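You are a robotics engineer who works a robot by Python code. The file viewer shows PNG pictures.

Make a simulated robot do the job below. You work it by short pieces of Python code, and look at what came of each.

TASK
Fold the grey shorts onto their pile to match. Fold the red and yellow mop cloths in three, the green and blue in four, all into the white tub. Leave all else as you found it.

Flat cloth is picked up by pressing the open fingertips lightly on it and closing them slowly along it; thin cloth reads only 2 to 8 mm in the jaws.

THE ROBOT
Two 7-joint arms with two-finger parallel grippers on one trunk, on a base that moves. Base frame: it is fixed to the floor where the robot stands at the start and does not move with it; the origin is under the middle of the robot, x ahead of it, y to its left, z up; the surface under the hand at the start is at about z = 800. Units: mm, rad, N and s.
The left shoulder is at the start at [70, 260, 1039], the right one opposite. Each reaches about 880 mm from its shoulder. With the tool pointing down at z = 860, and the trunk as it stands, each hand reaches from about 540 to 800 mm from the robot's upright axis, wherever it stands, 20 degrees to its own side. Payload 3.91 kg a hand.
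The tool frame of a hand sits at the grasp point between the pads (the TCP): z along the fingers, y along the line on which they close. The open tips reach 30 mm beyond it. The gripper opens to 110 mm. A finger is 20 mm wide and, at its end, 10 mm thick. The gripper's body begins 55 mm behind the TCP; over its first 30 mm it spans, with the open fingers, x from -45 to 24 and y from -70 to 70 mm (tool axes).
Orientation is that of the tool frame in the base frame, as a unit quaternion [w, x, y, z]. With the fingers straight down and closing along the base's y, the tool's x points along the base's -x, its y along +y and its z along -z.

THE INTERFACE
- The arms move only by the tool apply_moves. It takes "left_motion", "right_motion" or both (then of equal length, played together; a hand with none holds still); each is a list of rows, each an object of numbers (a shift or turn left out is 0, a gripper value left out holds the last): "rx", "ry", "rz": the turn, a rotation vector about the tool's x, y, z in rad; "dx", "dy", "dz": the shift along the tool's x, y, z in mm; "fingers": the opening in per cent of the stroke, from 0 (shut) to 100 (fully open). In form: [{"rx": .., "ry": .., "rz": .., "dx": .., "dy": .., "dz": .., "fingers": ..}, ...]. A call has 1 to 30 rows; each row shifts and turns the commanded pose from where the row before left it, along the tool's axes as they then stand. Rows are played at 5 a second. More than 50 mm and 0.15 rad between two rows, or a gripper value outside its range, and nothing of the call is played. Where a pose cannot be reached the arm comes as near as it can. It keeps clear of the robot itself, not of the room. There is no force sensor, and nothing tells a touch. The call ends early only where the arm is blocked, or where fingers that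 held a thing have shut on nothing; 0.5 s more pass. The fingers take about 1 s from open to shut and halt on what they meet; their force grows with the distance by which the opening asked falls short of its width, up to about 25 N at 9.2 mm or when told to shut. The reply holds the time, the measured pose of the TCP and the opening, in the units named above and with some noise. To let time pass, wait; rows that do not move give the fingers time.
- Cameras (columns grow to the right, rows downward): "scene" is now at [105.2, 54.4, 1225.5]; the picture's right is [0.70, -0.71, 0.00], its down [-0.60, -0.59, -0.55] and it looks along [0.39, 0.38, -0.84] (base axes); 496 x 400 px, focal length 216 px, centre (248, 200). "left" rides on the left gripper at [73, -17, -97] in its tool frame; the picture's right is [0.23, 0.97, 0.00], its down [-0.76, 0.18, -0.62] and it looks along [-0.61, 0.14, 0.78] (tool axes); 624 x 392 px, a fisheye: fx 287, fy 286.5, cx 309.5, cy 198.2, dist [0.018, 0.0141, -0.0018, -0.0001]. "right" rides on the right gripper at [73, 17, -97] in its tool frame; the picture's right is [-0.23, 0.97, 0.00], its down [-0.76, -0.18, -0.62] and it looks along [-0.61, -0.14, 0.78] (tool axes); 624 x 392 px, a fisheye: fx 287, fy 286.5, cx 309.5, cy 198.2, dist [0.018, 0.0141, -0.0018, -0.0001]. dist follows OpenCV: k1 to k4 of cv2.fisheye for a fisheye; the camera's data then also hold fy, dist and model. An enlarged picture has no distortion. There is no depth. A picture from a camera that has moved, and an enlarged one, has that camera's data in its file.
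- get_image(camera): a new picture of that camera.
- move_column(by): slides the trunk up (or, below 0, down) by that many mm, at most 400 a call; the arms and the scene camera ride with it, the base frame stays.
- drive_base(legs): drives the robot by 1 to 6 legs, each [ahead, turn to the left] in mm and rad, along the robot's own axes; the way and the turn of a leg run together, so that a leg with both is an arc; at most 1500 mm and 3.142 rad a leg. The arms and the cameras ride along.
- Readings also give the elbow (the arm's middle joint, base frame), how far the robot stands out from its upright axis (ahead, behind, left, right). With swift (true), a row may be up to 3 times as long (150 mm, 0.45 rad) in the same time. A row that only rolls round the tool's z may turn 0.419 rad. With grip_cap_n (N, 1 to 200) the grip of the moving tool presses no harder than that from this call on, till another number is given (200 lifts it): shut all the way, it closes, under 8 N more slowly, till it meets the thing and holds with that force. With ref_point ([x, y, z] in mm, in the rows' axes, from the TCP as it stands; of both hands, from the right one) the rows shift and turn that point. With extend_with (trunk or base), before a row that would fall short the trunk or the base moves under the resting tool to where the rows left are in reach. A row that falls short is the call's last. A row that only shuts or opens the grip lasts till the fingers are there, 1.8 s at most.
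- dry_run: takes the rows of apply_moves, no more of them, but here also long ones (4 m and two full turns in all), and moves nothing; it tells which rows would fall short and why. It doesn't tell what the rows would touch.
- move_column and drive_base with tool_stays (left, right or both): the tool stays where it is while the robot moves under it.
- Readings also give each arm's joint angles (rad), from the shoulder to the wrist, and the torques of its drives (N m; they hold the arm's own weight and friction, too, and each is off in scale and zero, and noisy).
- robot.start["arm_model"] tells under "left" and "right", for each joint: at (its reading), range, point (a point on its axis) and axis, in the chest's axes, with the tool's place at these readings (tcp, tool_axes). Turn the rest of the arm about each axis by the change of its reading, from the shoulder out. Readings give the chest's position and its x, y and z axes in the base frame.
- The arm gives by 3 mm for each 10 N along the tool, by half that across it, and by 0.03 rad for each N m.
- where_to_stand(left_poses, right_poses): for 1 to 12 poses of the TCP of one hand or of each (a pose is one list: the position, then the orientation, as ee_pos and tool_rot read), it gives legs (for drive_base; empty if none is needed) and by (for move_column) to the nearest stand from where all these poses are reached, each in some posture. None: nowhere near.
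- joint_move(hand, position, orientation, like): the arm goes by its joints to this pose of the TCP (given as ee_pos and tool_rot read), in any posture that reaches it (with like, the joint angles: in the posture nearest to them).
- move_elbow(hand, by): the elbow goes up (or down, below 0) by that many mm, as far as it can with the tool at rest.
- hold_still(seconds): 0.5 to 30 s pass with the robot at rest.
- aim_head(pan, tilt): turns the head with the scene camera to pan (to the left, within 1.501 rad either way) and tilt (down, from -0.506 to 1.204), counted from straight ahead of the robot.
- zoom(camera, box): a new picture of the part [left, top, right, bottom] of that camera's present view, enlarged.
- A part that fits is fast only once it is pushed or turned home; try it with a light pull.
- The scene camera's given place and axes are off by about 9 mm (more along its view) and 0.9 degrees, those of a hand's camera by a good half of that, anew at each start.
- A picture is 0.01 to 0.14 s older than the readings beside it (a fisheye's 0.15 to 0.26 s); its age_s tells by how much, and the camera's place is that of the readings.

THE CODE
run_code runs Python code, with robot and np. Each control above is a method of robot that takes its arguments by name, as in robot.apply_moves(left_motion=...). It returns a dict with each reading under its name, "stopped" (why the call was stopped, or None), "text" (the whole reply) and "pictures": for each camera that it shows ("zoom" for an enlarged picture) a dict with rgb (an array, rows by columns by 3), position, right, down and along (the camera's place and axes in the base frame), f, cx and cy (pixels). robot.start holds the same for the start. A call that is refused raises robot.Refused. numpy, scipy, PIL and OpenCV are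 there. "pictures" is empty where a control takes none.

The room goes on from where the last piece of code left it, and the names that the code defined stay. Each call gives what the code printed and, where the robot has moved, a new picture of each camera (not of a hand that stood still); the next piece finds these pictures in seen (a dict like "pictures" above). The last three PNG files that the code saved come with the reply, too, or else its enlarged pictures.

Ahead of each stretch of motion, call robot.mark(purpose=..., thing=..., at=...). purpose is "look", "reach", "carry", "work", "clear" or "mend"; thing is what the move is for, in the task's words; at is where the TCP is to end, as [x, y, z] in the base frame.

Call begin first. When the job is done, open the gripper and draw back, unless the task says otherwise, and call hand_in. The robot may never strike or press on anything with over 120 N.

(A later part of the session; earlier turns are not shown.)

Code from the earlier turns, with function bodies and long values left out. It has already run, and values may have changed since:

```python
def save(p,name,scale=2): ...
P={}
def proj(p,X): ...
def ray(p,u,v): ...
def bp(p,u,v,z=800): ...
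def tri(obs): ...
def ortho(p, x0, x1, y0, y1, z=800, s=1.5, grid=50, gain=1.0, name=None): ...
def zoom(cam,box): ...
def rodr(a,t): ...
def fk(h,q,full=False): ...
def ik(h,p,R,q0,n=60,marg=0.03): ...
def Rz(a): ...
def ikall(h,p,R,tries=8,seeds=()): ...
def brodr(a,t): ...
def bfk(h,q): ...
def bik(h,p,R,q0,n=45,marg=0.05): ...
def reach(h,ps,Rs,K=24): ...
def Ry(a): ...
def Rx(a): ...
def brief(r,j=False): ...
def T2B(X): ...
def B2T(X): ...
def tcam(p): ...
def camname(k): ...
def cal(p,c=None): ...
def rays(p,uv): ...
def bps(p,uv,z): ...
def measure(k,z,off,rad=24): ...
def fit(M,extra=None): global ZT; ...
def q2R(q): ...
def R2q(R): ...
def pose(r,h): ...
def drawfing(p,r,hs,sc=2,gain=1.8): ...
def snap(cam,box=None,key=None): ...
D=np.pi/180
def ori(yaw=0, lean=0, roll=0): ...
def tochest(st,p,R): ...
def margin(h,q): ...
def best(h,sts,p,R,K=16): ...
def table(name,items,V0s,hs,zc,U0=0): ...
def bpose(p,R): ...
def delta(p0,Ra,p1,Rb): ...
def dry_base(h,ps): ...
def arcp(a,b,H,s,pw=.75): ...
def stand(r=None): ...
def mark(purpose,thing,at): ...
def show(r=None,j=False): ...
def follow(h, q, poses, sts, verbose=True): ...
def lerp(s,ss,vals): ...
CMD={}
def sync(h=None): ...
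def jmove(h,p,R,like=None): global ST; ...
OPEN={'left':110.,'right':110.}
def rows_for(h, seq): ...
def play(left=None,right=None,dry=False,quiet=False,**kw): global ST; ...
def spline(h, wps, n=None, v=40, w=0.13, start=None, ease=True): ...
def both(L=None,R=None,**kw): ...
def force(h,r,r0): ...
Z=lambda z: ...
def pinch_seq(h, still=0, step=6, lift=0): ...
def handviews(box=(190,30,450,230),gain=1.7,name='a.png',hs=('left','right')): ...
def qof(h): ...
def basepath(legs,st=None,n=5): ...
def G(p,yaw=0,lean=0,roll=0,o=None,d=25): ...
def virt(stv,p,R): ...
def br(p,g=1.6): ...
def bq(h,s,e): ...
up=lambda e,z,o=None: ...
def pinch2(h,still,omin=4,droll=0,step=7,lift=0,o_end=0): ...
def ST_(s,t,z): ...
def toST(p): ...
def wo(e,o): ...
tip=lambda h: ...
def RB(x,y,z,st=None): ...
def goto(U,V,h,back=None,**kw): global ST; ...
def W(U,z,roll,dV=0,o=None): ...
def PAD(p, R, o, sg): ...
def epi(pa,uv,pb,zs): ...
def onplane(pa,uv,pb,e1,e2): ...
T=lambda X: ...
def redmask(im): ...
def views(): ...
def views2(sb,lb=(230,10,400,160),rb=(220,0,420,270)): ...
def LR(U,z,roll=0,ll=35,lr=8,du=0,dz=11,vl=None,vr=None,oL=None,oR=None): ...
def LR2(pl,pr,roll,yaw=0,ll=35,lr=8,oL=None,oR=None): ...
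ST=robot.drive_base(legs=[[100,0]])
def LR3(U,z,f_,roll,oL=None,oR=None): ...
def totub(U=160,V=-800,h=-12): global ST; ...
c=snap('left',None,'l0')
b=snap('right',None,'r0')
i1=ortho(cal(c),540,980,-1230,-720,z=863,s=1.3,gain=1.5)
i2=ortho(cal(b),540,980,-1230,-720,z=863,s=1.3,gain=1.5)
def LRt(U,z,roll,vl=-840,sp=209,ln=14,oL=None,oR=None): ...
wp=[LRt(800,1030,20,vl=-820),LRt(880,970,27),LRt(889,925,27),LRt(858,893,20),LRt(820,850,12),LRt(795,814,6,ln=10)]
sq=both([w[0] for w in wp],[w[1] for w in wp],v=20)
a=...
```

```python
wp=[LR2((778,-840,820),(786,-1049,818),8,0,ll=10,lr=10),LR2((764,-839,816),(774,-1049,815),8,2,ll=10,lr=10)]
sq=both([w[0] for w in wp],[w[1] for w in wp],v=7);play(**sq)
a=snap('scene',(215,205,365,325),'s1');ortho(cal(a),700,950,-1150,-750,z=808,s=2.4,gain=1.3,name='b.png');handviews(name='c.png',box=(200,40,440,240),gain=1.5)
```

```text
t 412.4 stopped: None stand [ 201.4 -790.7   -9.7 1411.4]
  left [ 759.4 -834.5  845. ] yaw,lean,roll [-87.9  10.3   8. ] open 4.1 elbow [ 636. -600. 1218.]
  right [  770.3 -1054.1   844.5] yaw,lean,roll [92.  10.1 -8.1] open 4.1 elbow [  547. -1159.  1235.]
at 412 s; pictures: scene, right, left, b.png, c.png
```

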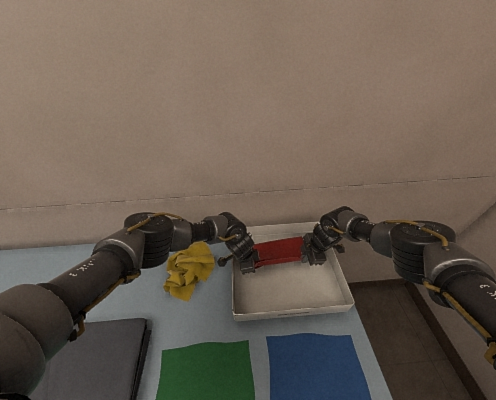

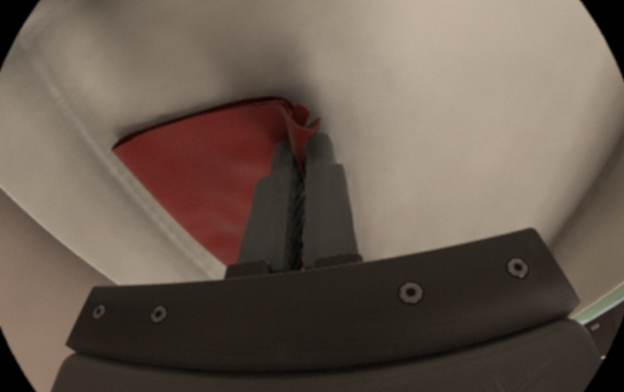

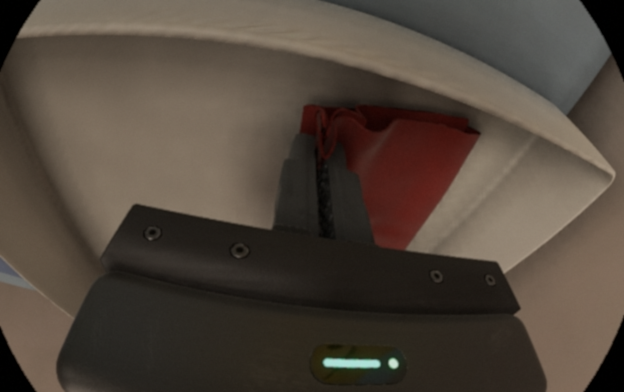

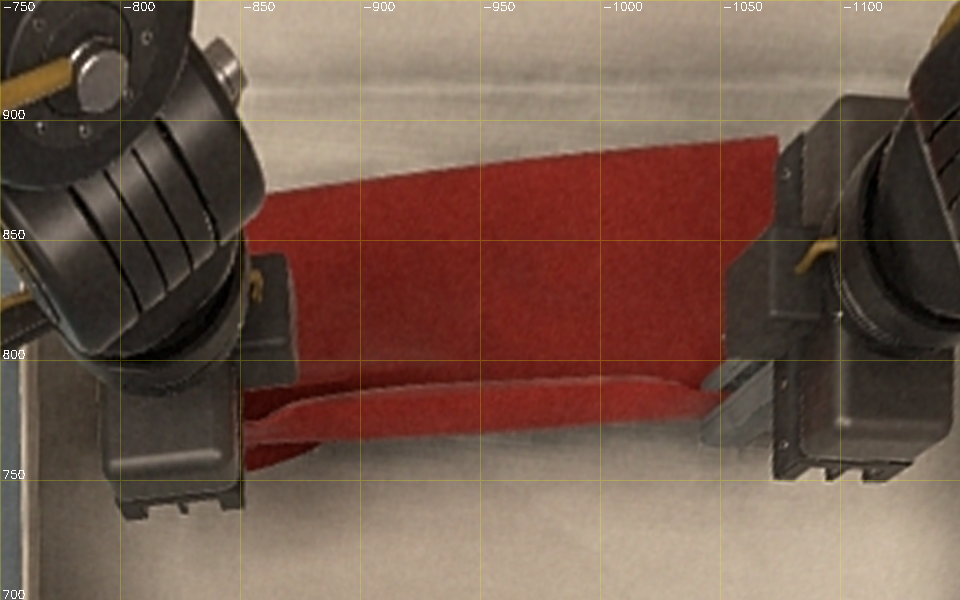

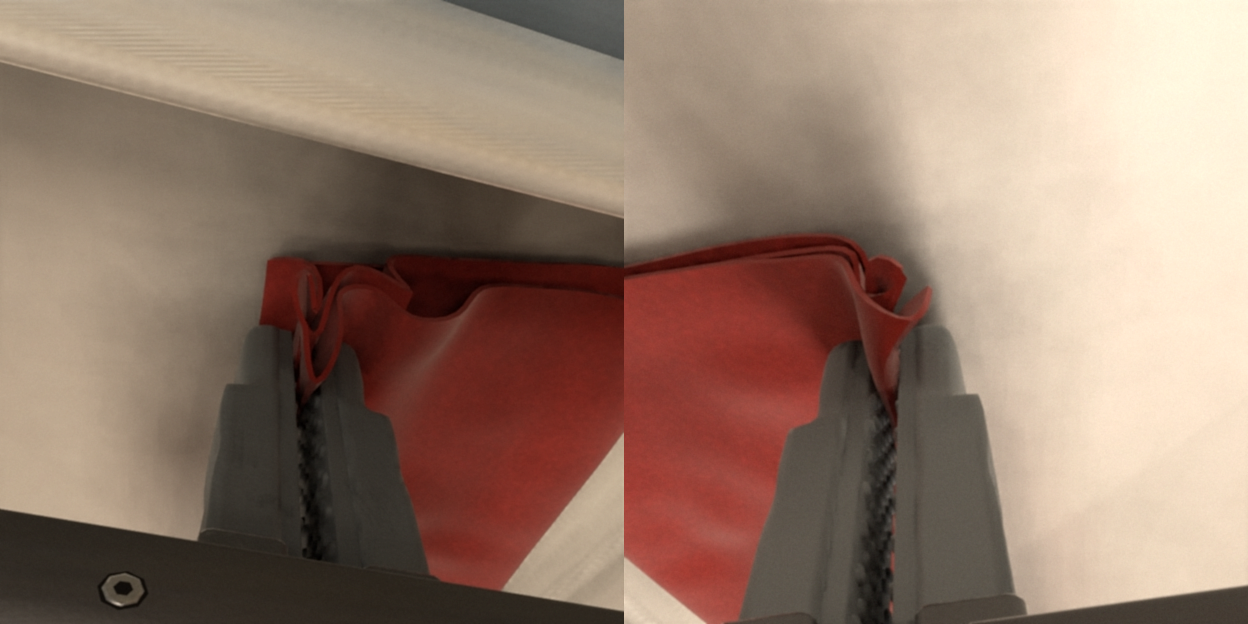

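```python
def unscoop(h,still,o1=44,step=8,omin=4):
    p,R=CMD[h];yh=R[:,1]*[1,1,0];yh/=np.linalg.norm(yh);out=[]
    for o in list(np.arange(10,o1,step))+[o1]:out.append((p-yh*still*(o-omin)/2*.8,R,float(o)))
    return out+[out[-1]]
sl=unscoop('left',+1);sr=unscoop('right',-1)
sl+=[(sl[-1][0]+Z(z),sl[-1][1],44) for z in(10,30,55,70)];sr+=[(sr[-1][0]+Z(z),sr[-1][1],44) for z in(10,30,55,70)]
mark('clear','red mop cloth',sl[-1][0]);play(left=sl,right=sr)
a=snap('scene',(215,205,365,325),'s1');ortho(cal(a),700,950,-1150,-750,z=808,s=2.4,gain=1.3,name='b.png');handviews(name='c.png',box=(150,0,470,260),gain=1.4)
```

```text
t 415.0 stopped: None stand [ 201.4 -790.5   -9.7 1410.5]
  left [ 743.1 -834.1  915.1] yaw,lean,roll [-88.    9.9   8.3] open 44.6 elbow [ 659. -571. 1253.]
  right [  754.  -1055.    913.9] yaw,lean,roll [91.8 10.1 -8.2] open 44.6 elbow [  543. -1220.  1276.]
at 415 s; pictures: scene, right, left, b.png, c.png
```

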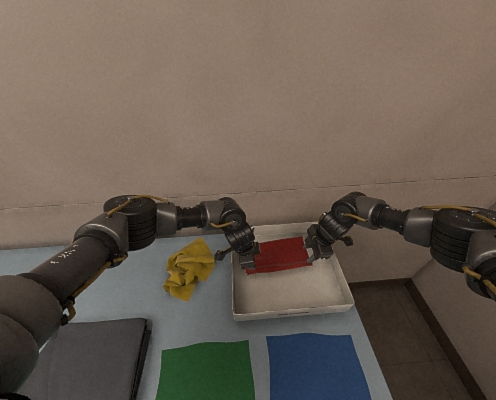

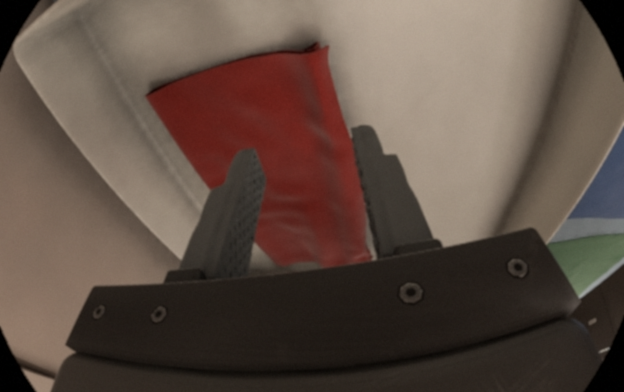

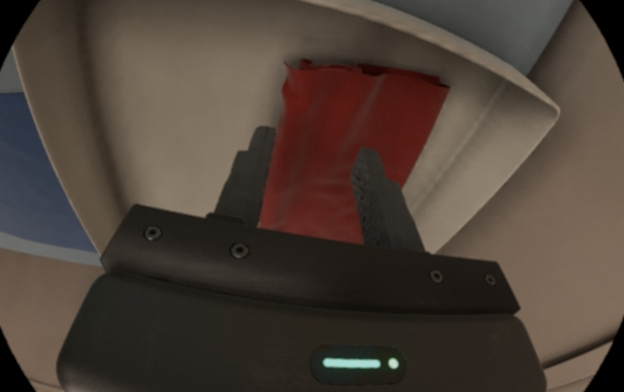

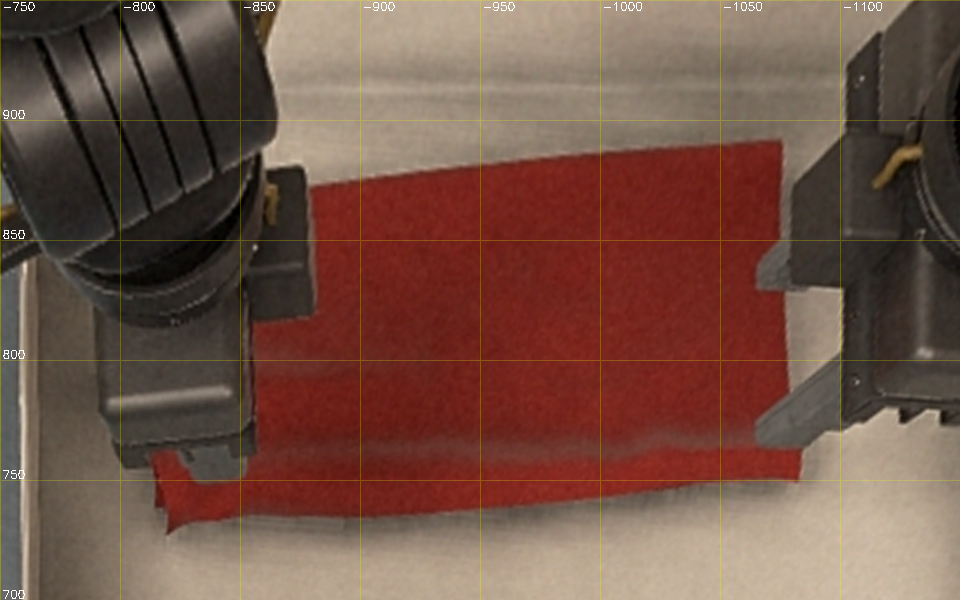

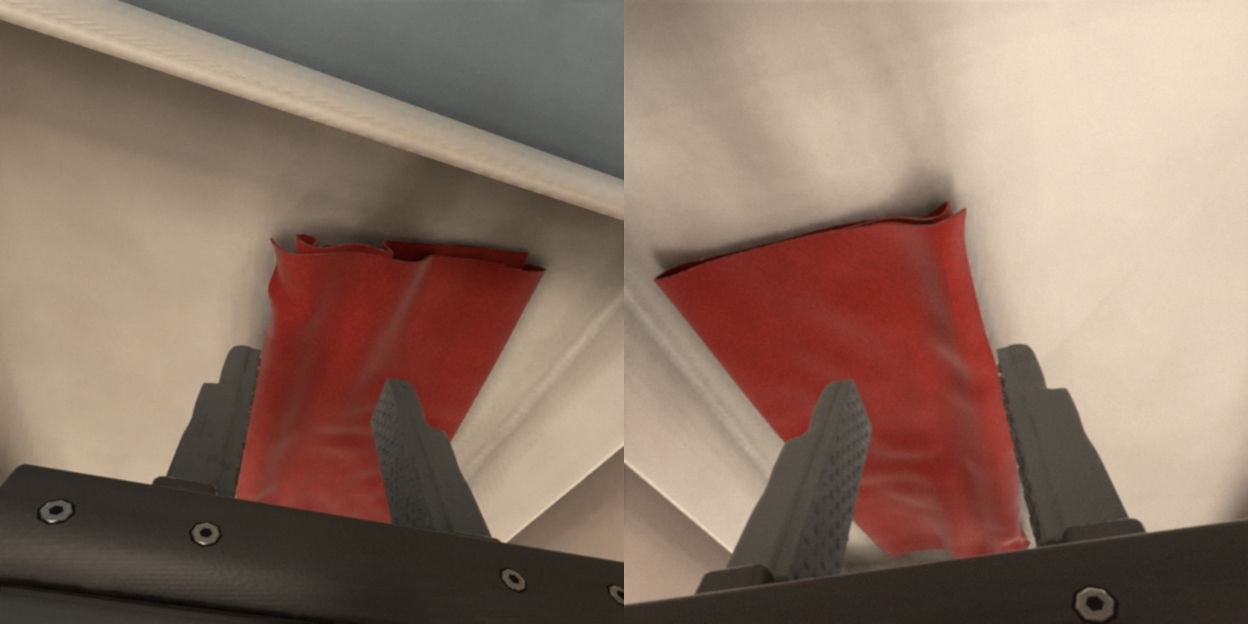

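```python
c=snap('left',(270,30,460,130),'l1');b=snap('right',(130,10,350,130),'r1')
save(br(c,1.5),'a.png',1.6);save(br(b,1.3),'b.png',1.6)
```

```text
at 415 s; pictures: a.png, b.png
```

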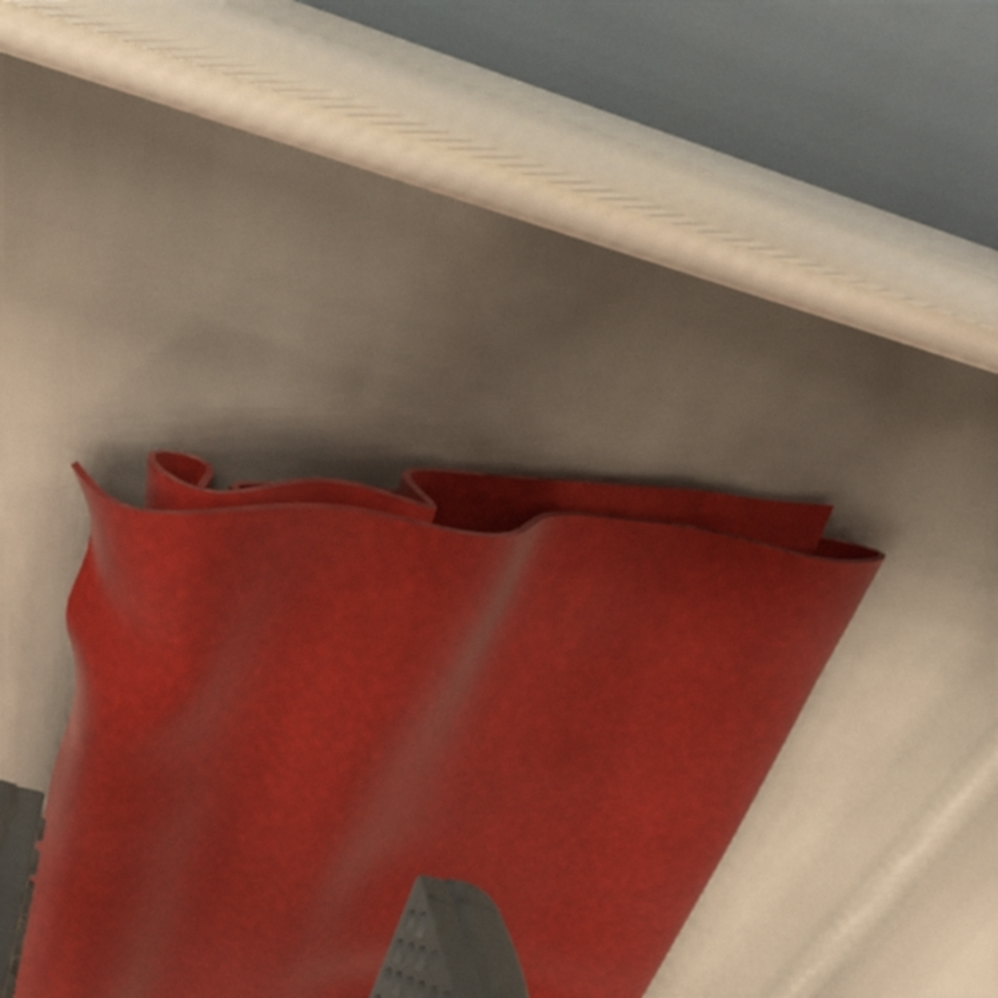

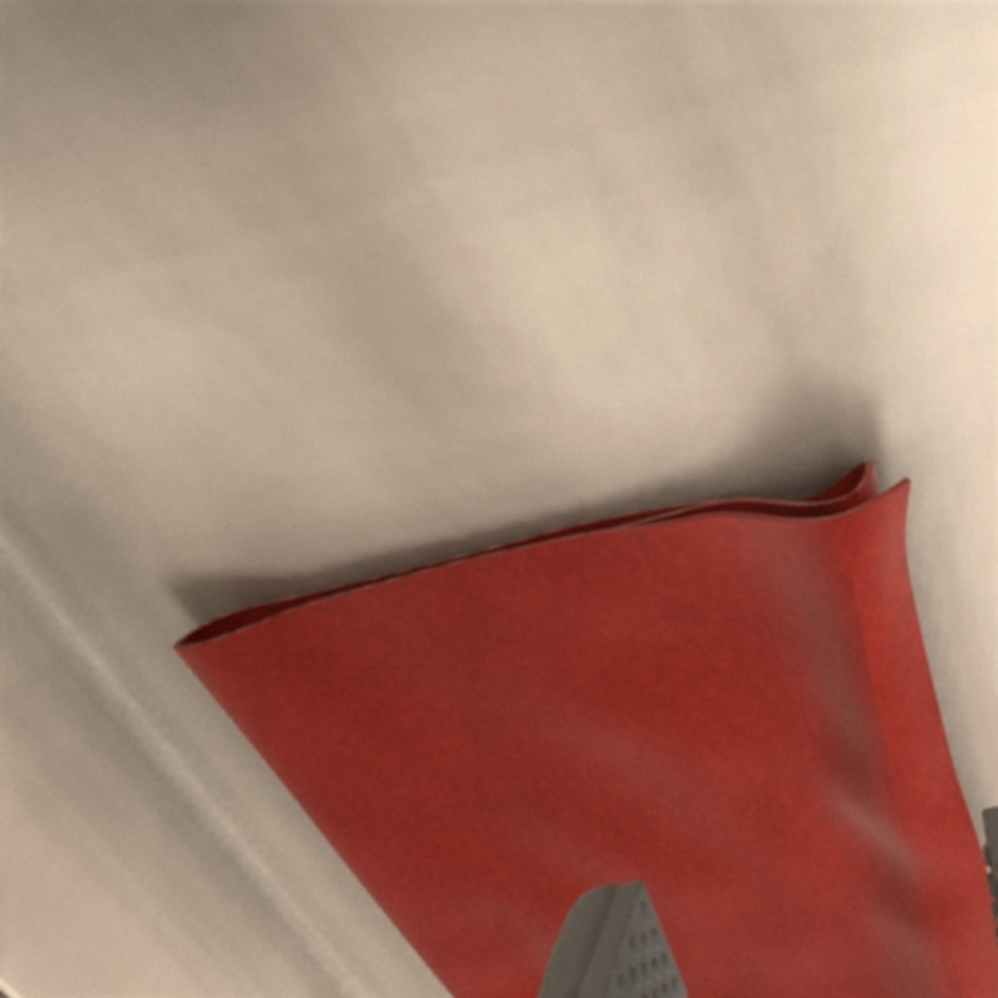

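```python
Rs=ori(-87,8,0)
def SP(u0,u1,v,z): return (np.array([(u0+u1)/2,v,z])-30*Rs[:,2],Rs,float(u1-u0))
e0=SP(757,833,-836,810);e1=SP(760,852,-836,810)
sl=spline('left',[up(e0,28),e0],v=16)+[SP(757+3*f_,833+19*f_,-836,810) for f_ in(0,.25,.5,.75,1,1)]+[up(e1,z) for z in(6,22,50,80)]
sr=spline('right',[G((690,-1030,1000),88,15,-8,o=44,d=30)],n=len(sl))
if play(left=sl,right=sr,dry=True):
    mark('work','red mop cloth',e1[0]);play(left=sl,right=sr)
    c=snap('left',(230,10,440,150),'l1');save(br(c,1.5),'a.png',1.6)
    a=snap('scene',(215,205,365,325),'s1');ortho(cal(a),700,950,-1150,-750,z=808,s=2.4,gain=1.3,name='b.png')
    a=snap('scene',(150,228,240,308),'s2');save(br(a,1.4),'c.png',2)
```

```text
dry: every row is in reach
t 419.9 stopped: None stand [ 201.6 -790.9   -9.7 1411.4]
  left [ 804.6 -830.   918.6] yaw,lean,roll [-87.    8.   -0.1] open 92.2 elbow [ 663. -637. 1292.]
  right [  685.4 -1037.   1027.9] yaw,lean,roll [87.8 14.8 -8. ] open 44.6 elbow [  514. -1292.  1325.]
at 420 s; pictures: scene, right, left, a.png, b.png, c.png
```

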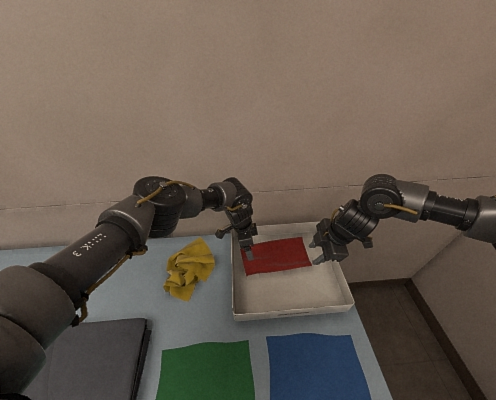

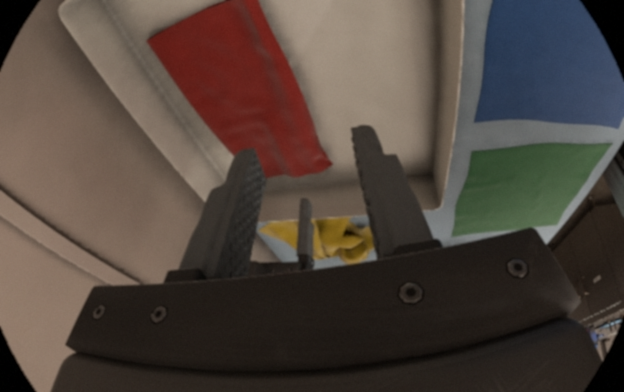

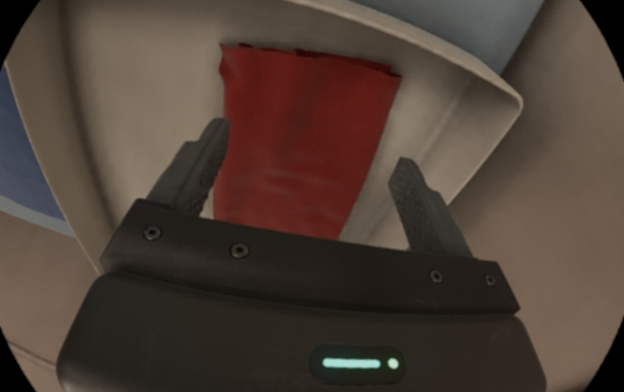

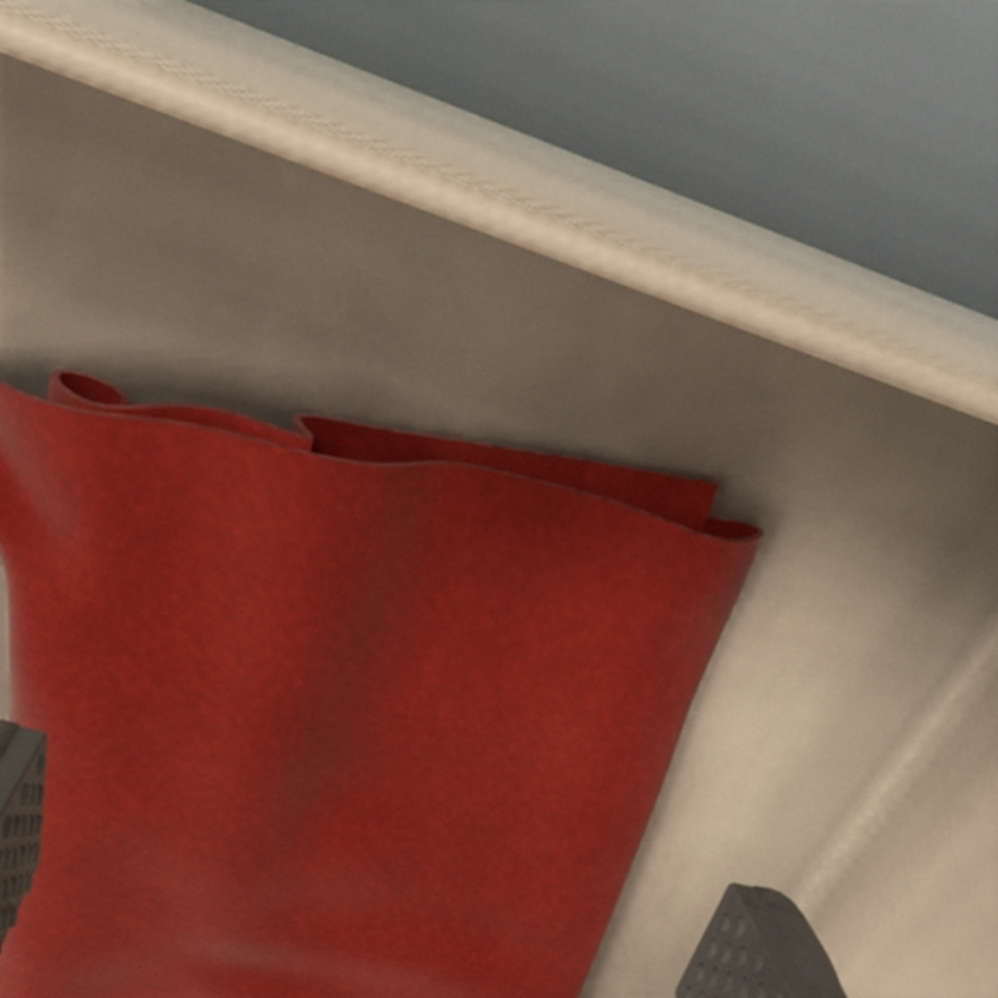

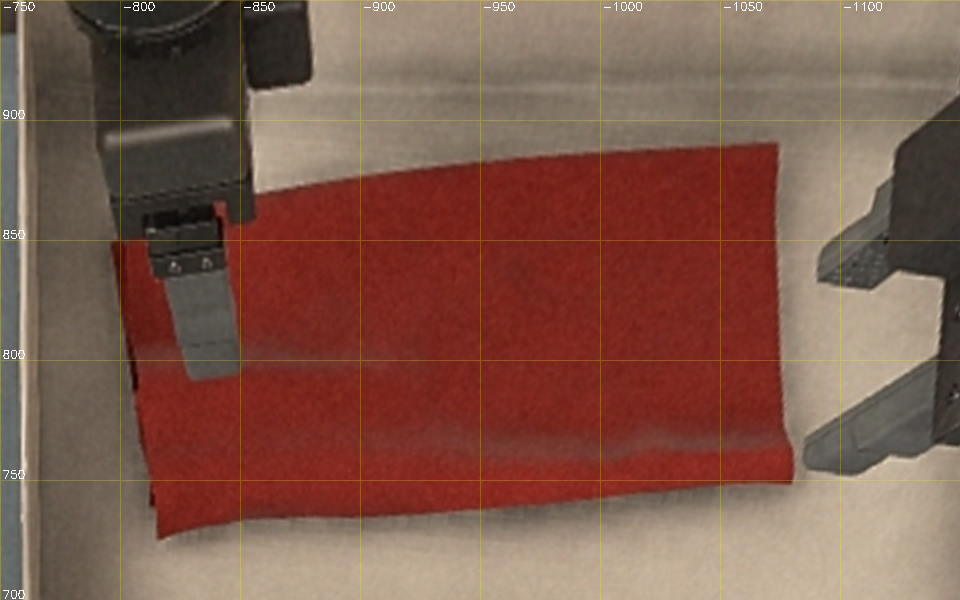

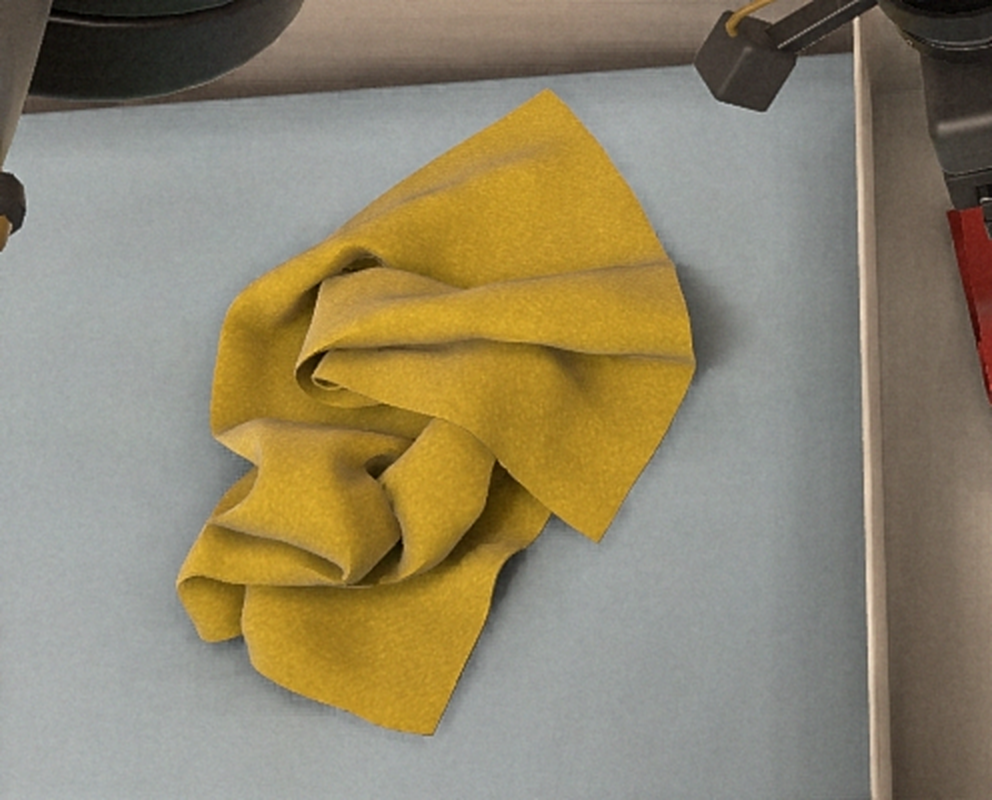

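```python
s2=cal(P['s2']);ortho(s2,630,950,-730,-460,z=802,s=3,grid=20,gain=1.4,name='a.png')
for nm,uv in dict(P1=(547,90),e1=(610,160),e2=(660,240),l1=(460,145),P2=(600,542),f1=(650,455),g1=(550,508),P3=(433,735)).items():print(nm,bp(s2,uv[0]/2,uv[1]/2,802).round(1))
for hd in(5,12,20):
  for zc in(1230,1290,1350):
    st=(201,-791,hd,zc)
    print(hd,zc,[bq('right',st,G((893,-607,802),223,ln,4,d=30))[0] for ln in(-15,-25,-35)],bq('left',st,G((732,-655,802),-28,10,-4,d=30))[0])
print(bq('right',(201,-791,12,1290),G((893,-607,802),223,-25,4,d=30)),bq('left',(201,-791,12,1290),G((732,-655,802),-28,10,-4,d=30)))
```

```text
P1 [ 929.8 -618.3  802. ]
e1 [ 890.  -649.5  802. ]
e2 [ 847.9 -673.7  802. ]
l1 [ 903.3 -582.2  802. ]
P2 [ 716.6 -657.6  802. ]
f1 [ 750.6 -674.9  802. ]
g1 [ 731.8 -637.1  802. ]
P3 [ 649.2 -602.2  802. ]
5 1230 [-1.0, -1.0, -1.0] 0.37
5 1290 [-1.0, -1.0, -1.0] 0.36
5 1350 [-1.0, -1.0, -1.0] 0.43
12 1230 [-1.0, 0.03, 0.2] 0.33
12 1290 [-1.0, -1.0, 0.13] 0.32
12 1350 [-1.0, -1.0, -1.0] 0.28
20 1230 [0.12, 0.3, 0.42] 0.15
20 1290 [0.07, 0.24, 0.38] 0.12
20 1350 [-1.0, 0.13, 0.29] 0.06
(-1.0, [0.6, -0.18, -0.43, 1.03, 0.0, -1.13, 2.98]) (0.32, [1.21, 0.12, -1.65, 1.23, -1.13, -0.29, 1.91])
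at 420 s; pictures: a.png
```

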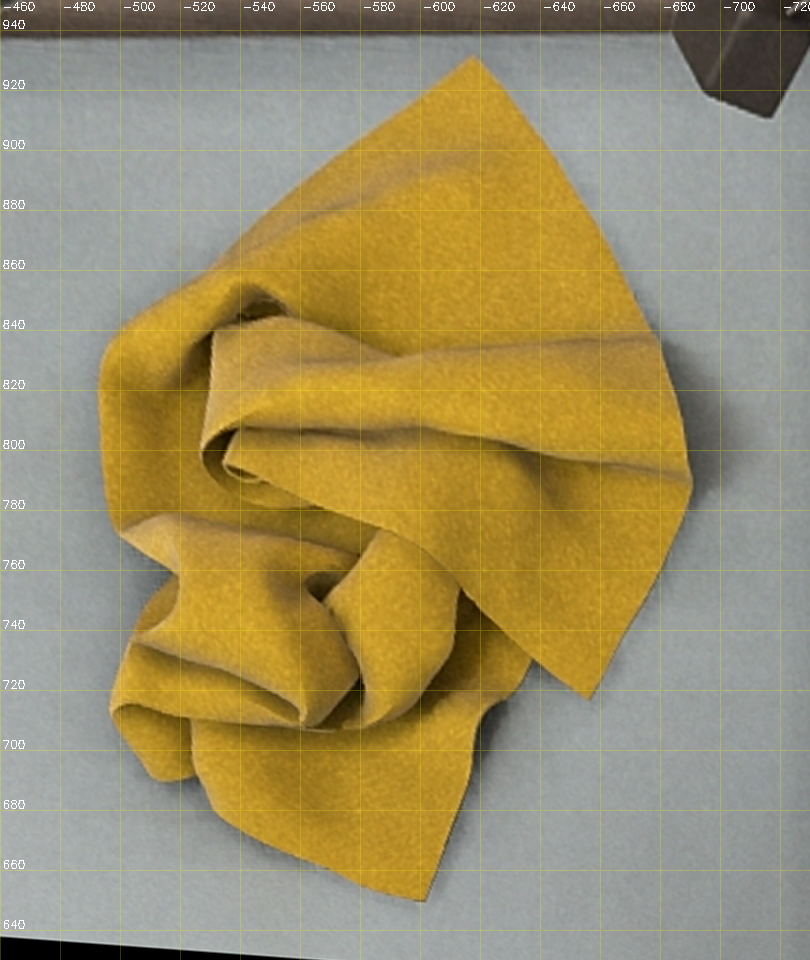

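```python
P1=np.array([930,-618,802.]);P2=np.array([716.5,-657.6,802])
d1=np.array([890-929.8,-649.5+618.3,0]);d1/=np.linalg.norm(d1);d2=np.array([750.6-716.6,-674.9+657.6,0]);d2/=np.linalg.norm(d2)
y1=np.arctan2(d1[1],d1[0])/D%360;y2=np.arctan2(d2[1],d2[0])/D;print(y1,y2)
n1=np.array([-d1[1],d1[0],0]);n2=np.array([d2[1],-d2[0],0]);print(n1,n2)
for hd in(14,18,22):
  for zc in(1200,1250,1300):
    st=(201,-791,hd,zc)
    print(hd,zc,[bq('right',st,PAD(P1+10*d1+6*n1+Z(2),ori(y1,ln,-4),30,+1))[0] for ln in(-15,-22,-30,-38)],[bq('left',st,PAD(P2+14*d2+6*n2,ori(y2,ln,4),30,-1))[0] for ln in(10,0,-10)])
```

```text
218.09359291793828 -26.968062909300833
[ 0.61694787 -0.78700402  0.        ] [-0.45349378 -0.89125944  0.        ]
14 1200 [-1.0, 0.05, 0.22, 0.32] [0.22, 0.09, -1.0]
14 1250 [-1.0, -1.0, 0.16, 0.28] [0.23, 0.09, -1.0]
14 1300 [-1.0, -1.0, 0.06, 0.21] [0.21, 0.06, -1.0]
18 1200 [0.07, 0.21, 0.35, 0.44] [0.14, -1.0, -1.0]
18 1250 [0.02, 0.15, 0.31, 0.4] [0.14, -1.0, -1.0]
18 1300 [-1.0, 0.07, 0.23, 0.34] [0.13, -1.0, -1.0]
22 1200 [0.19, 0.36, 0.47, 0.55] [0.06, -1.0, -1.0]
22 1250 [0.16, 0.31, 0.44, 0.52] [0.04, -1.0, -1.0]
22 1300 [0.02, 0.22, 0.38, 0.47] [0.03, -1.0, -1.0]
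at 420 s; pictures: none, as the robot has not moved
```

```python
stv=(201,-791,17,1270)
eR=PAD(P1+9*d1+6*n1+Z(2.5),ori(y1,-28,-3),30,+1);eL=PAD(P2+14*d2+6*n2,ori(y2,16,3),32,-1)
hR=virt(stv,eR[0]+[-25,0,85],eR[1])+(30,);hL=virt(stv,eL[0]+[-15,0,85],eL[1])+(32,)
print(hL[0],hR[0])
sq=both([G((770,-815,970),-75,12,0,o=70,d=30),hL],[G((800,-1010,1010),140,-5,-5,o=36,d=30),hR],v=30,w=.135)
if play(**sq,dry=True):
    mark('reach','yellow mop cloth',eR[0]);play(**sq,quiet=True)
    st=stand();ST=robot.drive_base(legs=[[0.,float((17-st[2])*D)]]);print(ST['stopped'])
    ST=robot.move_column(by=-140);sync();show(j=True)
    c=snap('left',(190,0,450,240),'l1');b=snap('right',(190,0,450,240),'r1');save(np.concatenate([br(c,1.4),br(b,1.4)],1),'a.png',1)
```

```text
[ 718.9399674  -895.78865165 1058.03570491] [ 884.2278747  -949.23883476 1058.13716566]
dry: every row is in reach
None
t 429.1 stopped: None stand [ 201.2 -790.7   17.1 1273. ]
  left [ 709.4 -650.8  918.7] yaw,lean,roll [-26.6  16.    2.7] open 33.4 elbow [ 552. -415. 1214.]
     q [1.426, 0.072, -1.705, 1.55, -1.232, -0.356, 2.231] tau [22.26, -1.5, 8.49, 0.51, 0.54, -0.31, -0.01]
  right [ 882.6 -625.6  918.8] yaw,lean,roll [-141.9  -28.1   -2.9] open 29.5 elbow [ 707. -907. 1252.]
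     q [1.555, 0.073, -2.079, 1.101, -0.705, -0.084, -0.82] tau [26.15, -1.08, 5.32, -1.72, 0.89, -0.37, -0.15]
at 429 s; pictures: scene, right, left, a.png
```

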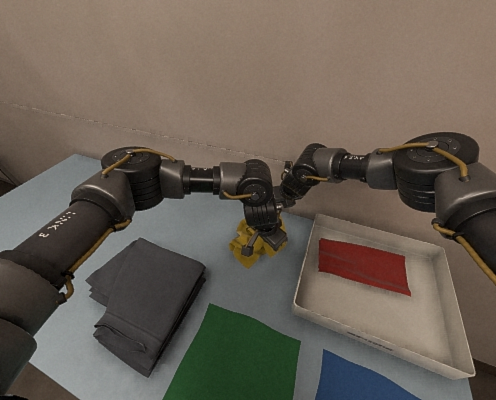

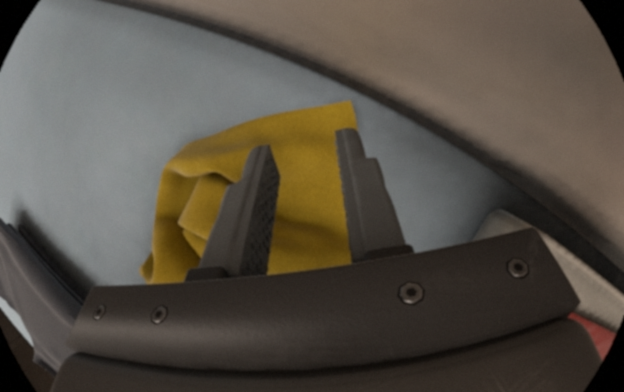

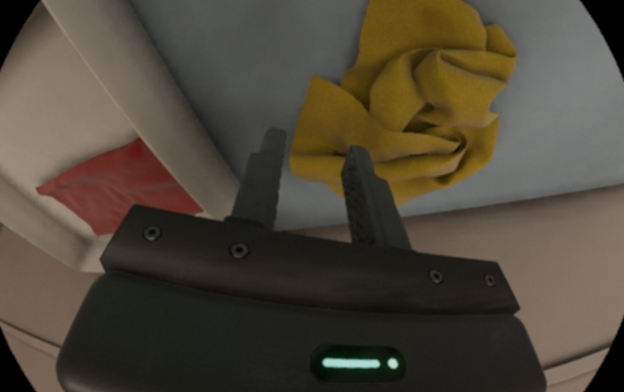

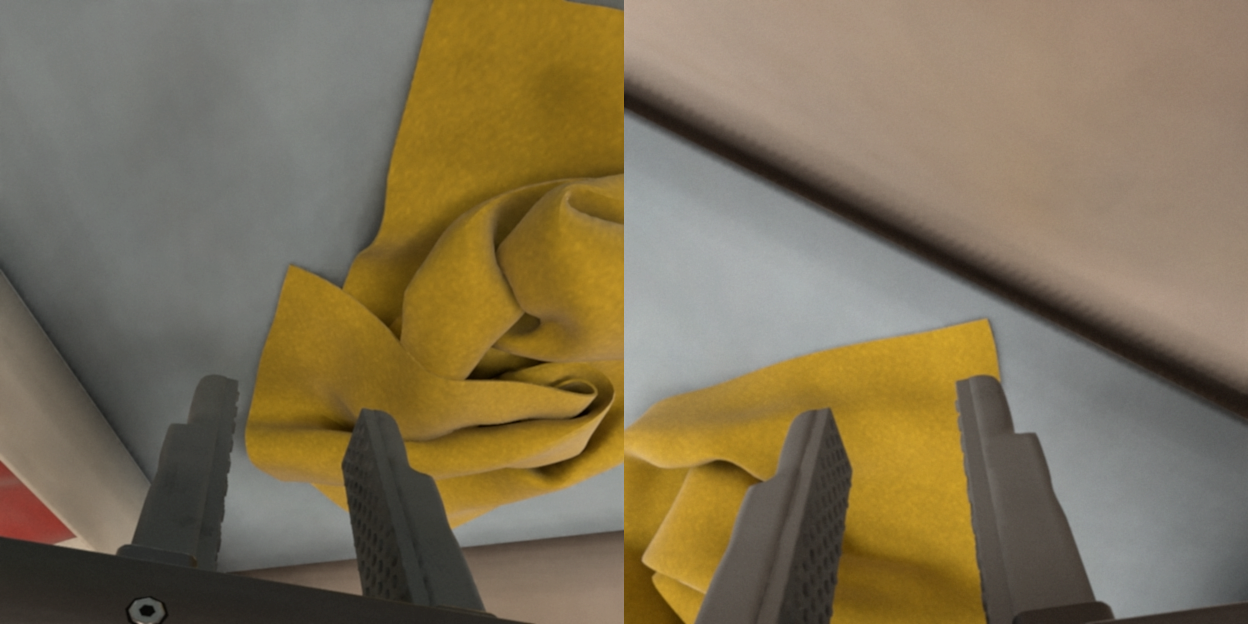

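```python
c=cal(P['l1']);b=cal(P['r1'])
print('P2',bp(c,290,265),bp(c,290,265,805),tri([(c,290,265),(s2,600/2,542/2)]))
print('P2 edge',bp(c,272,322,802),bp(c,345,290,802))
print('P1',bp(b,988-624,318,802),tri([(b,988-624,318),(s2,547/2,90/2)]))
print('P1 edge',bp(b,999-624,378,802),bp(b,900-624,335,802))
i1=ortho(c,680,800,-710,-590,z=802,s=5,grid=10,gain=1.5);i2=ortho(b,840,960,-690,-570,z=802,s=5,grid=10,gain=1.4);save(np.concatenate([i1,i2],1),'a.png',1)
```

```text
P2 [ 720.71560176 -653.76297086  800.        ] [ 717.93269004 -653.08453022  805.        ] (array([ 722.94222524, -655.13386713,  792.42646188]), [array([-2. , -4.5]), array([-0.6, -2.3])])
P2 edge [ 742.09296003 -666.22218555  802.        ] [ 734.38323324 -634.77440904  802.        ]
P1 [ 935.87884031 -614.89591298  802.        ] (array([ 937.31111865, -614.89221094,  791.41862377]), [array([2.1, 0.4]), array([-0.9,  0.2])])
P1 edge [ 917.86570685 -629.71761847  802.        ] [ 914.93219077 -586.43323119  802.        ]
at 429 s; pictures: a.png
```

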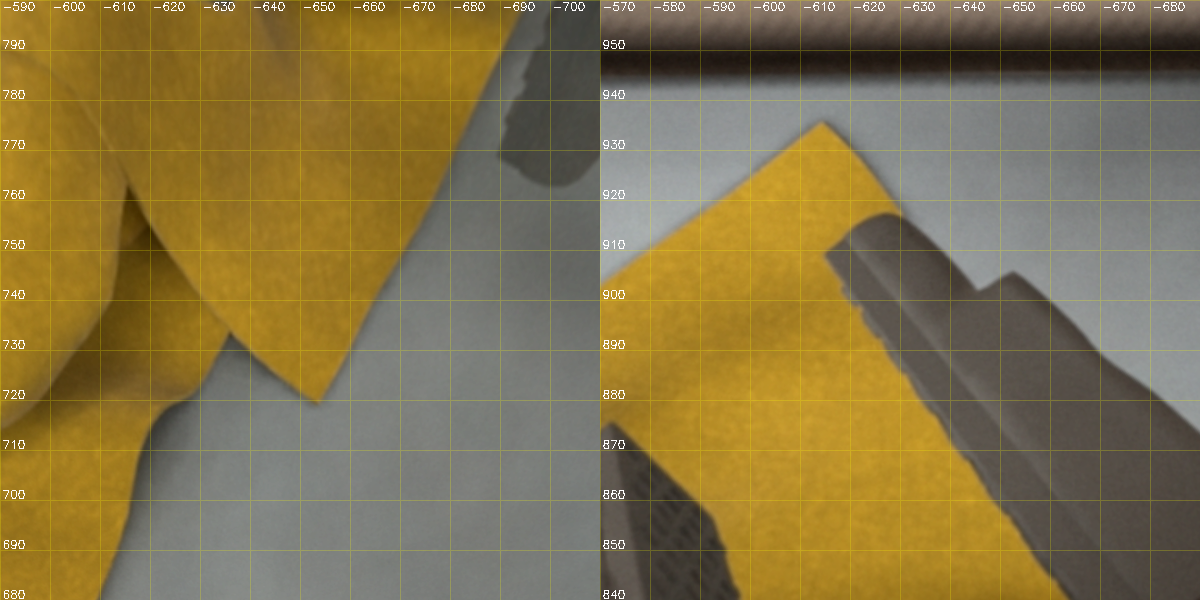

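```python
P1=np.array([935,-615,803.3]);P2=np.array([719.3,-653.8,800.3]);y1=220;y2=-28
d1=np.array([np.cos(y1*D),np.sin(y1*D),0]);d2=np.array([np.cos(y2*D),np.sin(y2*D),0]);n1=np.array([-d1[1],d1[0],0]);n2=np.array([d2[1],-d2[0],0])
eR=PAD(P1+9*d1+6*n1,ori(y1,-27,-2),30,+1);eL=PAD(P2+13*d2+6*n2,ori(y2,9,5),22,-1)
sq=both([up(eL,22),eL],[up(eR,22),eR],v=16)
if play(**sq,dry=True):
    mark('reach','yellow mop cloth',eR[0]);play(**sq);handviews(name='c.png',box=(220,50,400,220),gain=1.5)
```

```text
dry: every row is in reach
!! clock: 430.7
left_ee_pos: [881.3, -424.9, 861.7]
left_tool_rot: [0.093, 0.104, 0.99, 0.03]
left_opening: 22.8
left_joint angles: [1.353, -0.049, -1.773, 1.255, -1.201, -0.305, 2.059]
left_joint torques: [23.89, -2.02, 8.41, 0.47, 0.23, -0.09, -0.03]
left_elbow: [663.0, -286.0, 1185.0]
right_ee_pos: [1049.2, -341.4, 863.8]
right_tool_rot: [-0.125, 0.86, 0.449, 0.209]
right_opening: 29.5
right_joint angles: [1.424, -0.024, -2.145, 0.784, -0.616, 0.03, -0.955]
right_joint torques: [27.67, 0.01, 4.41, -1.9, 0.97, -0.38, -0.08]
right_elbow: [908.0, -647.0, 1201.0]
left joints allow a turn about the tool's z of: [5.585, -1.047]
right joints allow a turn about the tool's z of: [6.283, -2.269]
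trunk travel left (down, up): [-783.0, 157.0]
robot x, y, heading: [415.5, -701.7, 0.581]
stands out: [770.0, 280.0, 320.0, 330.0]
chest position: [414.7, -701.5, 1272.9]
chest axes: [[0.8347, 0.5508, 0.0004], [-0.5508, 0.8347, -0.0007], [-0.0007, 0.0004, 1.0]]
head pan, tilt: [0.099, 0.799]
stopped in row 7 (right hand): the arm was blocked; the commanded pose is now the measured one
t 430.7 stopped: stopped in row 7 (right hand): the arm was blocked; the commanded pose is now the measured one stand [ 200.7 -789.8   17.1 1272.9]
  left [ 726.3 -655.5  861.7] yaw,lean,roll [-27.9  10.3   4.5] open 22.8 elbow [ 556. -461. 1185.]
  right [ 910.9 -622.6  863.8] yaw,lean,roll [-140.8  -28.1   -1.6] open 29.5 elbow [ 689. -876. 1201.]
at 431 s; pictures: scene, right, left, c.png
```

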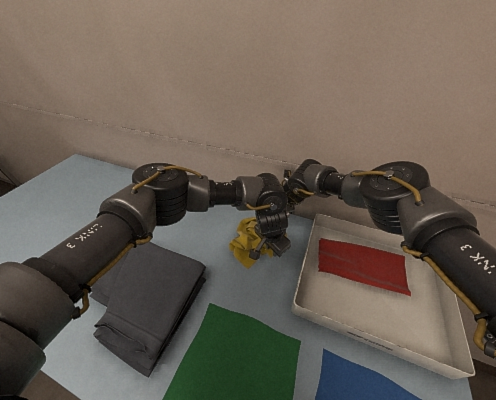

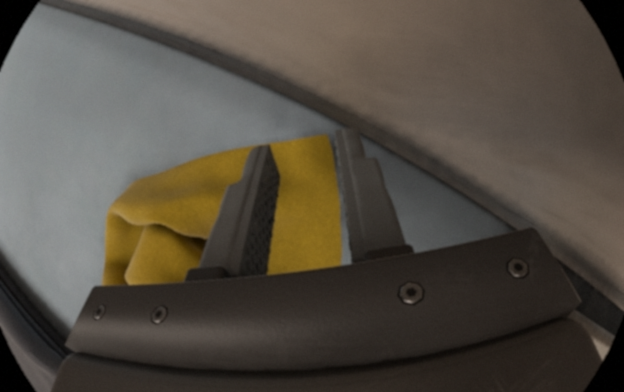

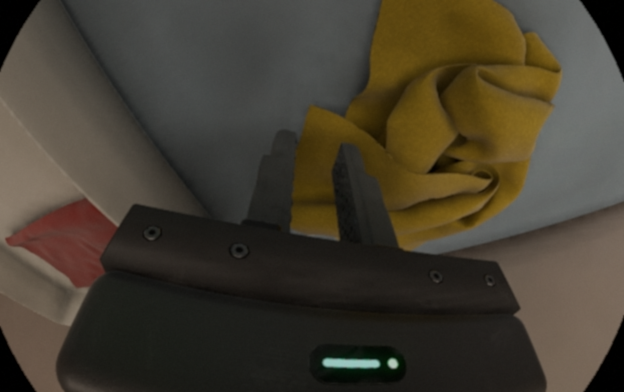

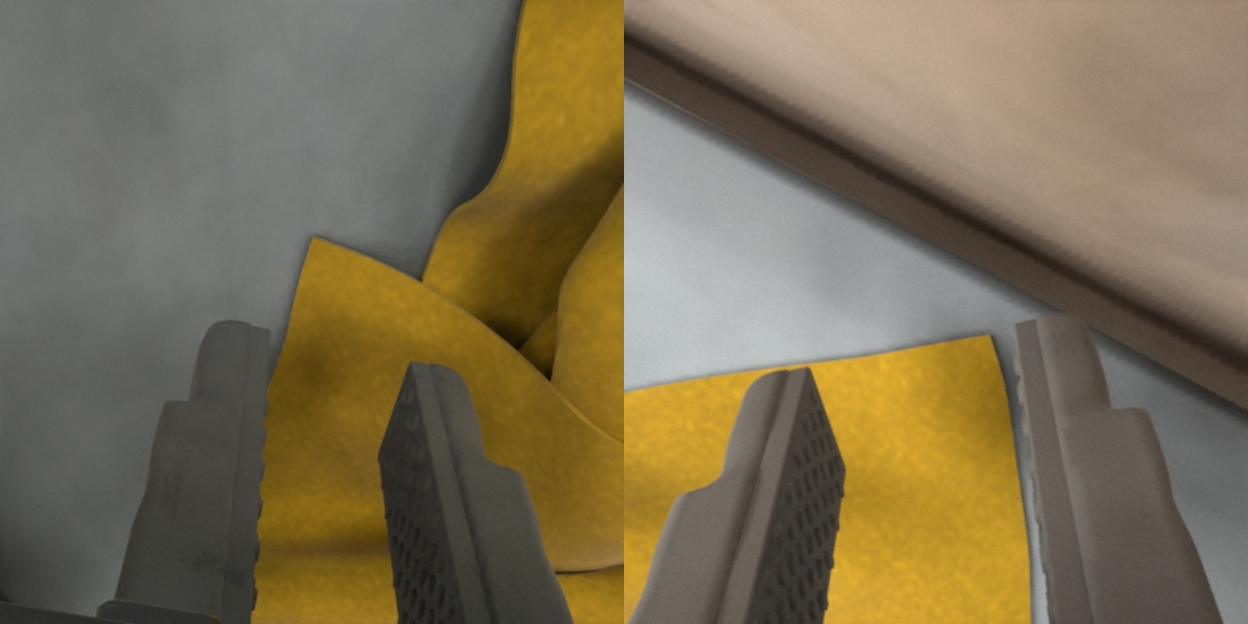

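```python
sync()
a=snap('scene',(225,150,345,260),'s1');save(br(a,1.7),'a.png',2)
s0=P['s0'];save(br(s0,2)[250:330,330:496],'b.png',6)
c0=cal(s0)
for uv in[(355,282),(380,280),(405,279),(355,290),(380,288),(402,286)]:print(uv,bp(c0,*uv,0).round())
p,R=pose(ST,'right');print('cam',p+R@[73,17,-97]);
for h in('left','right'):
    pts=fk(h,qof(h),True)[2];st=stand();print(h,np.round((Rz(st[2]*D)@pts.T).T+[st[0],st[1],st[3]])[3:])
```

```text
(355, 282) [ 1001. -1633.     0.]
(380, 280) [ 1002. -1827.     0.]
(405, 279) [  996. -2017.     0.]
(355, 290) [  943. -1609.     0.]
(380, 288) [  944. -1797.     0.]
(402, 286) [  946. -1965.    -0.]
cam [ 938.12853381 -626.5590488   983.25513525]
left [[ 556. -460. 1186.]
 [ 694. -638. 1124.]
 [ 690. -652. 1048.]
 [ 700. -653.  994.]]
right [[ 689. -875. 1201.]
 [ 815. -707. 1098.]
 [ 844. -683. 1030.]
 [ 863. -666.  982.]]
at 431 s; pictures: a.png, b.png
```

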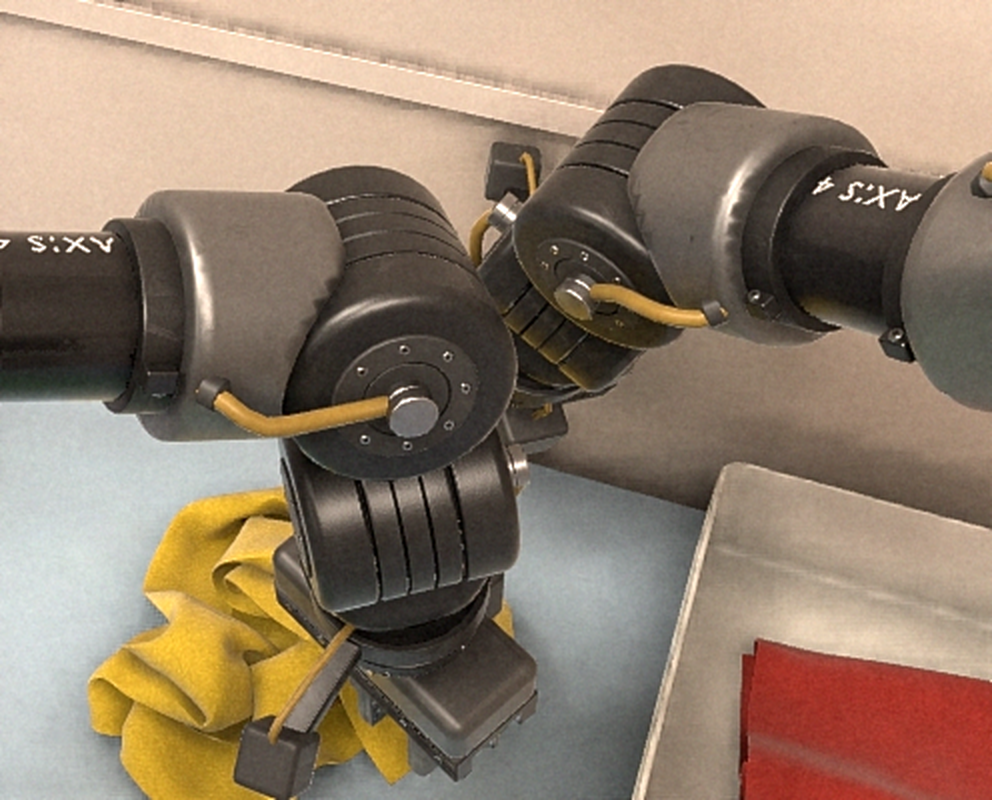

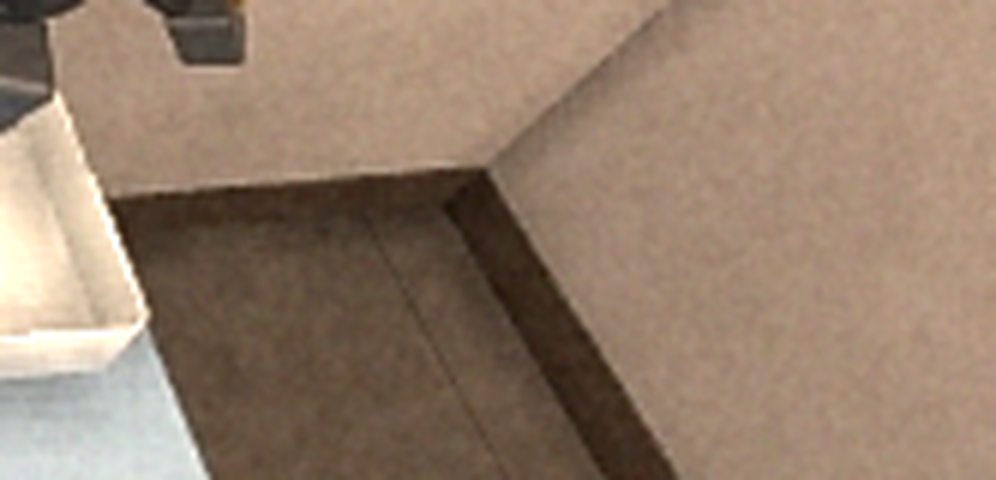

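```python
pr,Rr=CMD['right'];OPEN['left']=22;OPEN['right']=30
sq=both([up(eL,14),eL],[(pr+[-14,-10,2],Rr,30),(pr+[-22,-40,12],Rr,30)],v=12)
if play(**sq,dry=True):
    mark('reach','yellow mop cloth',eL[0]);play(**sq);handviews(name='c.png',box=(220,50,400,220),gain=1.5,hs=('left',))
```

```text
dry: every row is in reach
t 432.4 stopped: None stand [ 200.6 -790.5   17.1 1273.1]
  left [ 729.  -655.9  835. ] yaw,lean,roll [-28.    9.2   5. ] open 22.6 elbow [ 554. -474. 1169.]
  right [ 888.6 -662.9  875.6] yaw,lean,roll [-140.7  -27.8   -1.9] open 29.5 elbow [ 711. -933. 1226.]
at 432 s; pictures: scene, right, left, c.png
```

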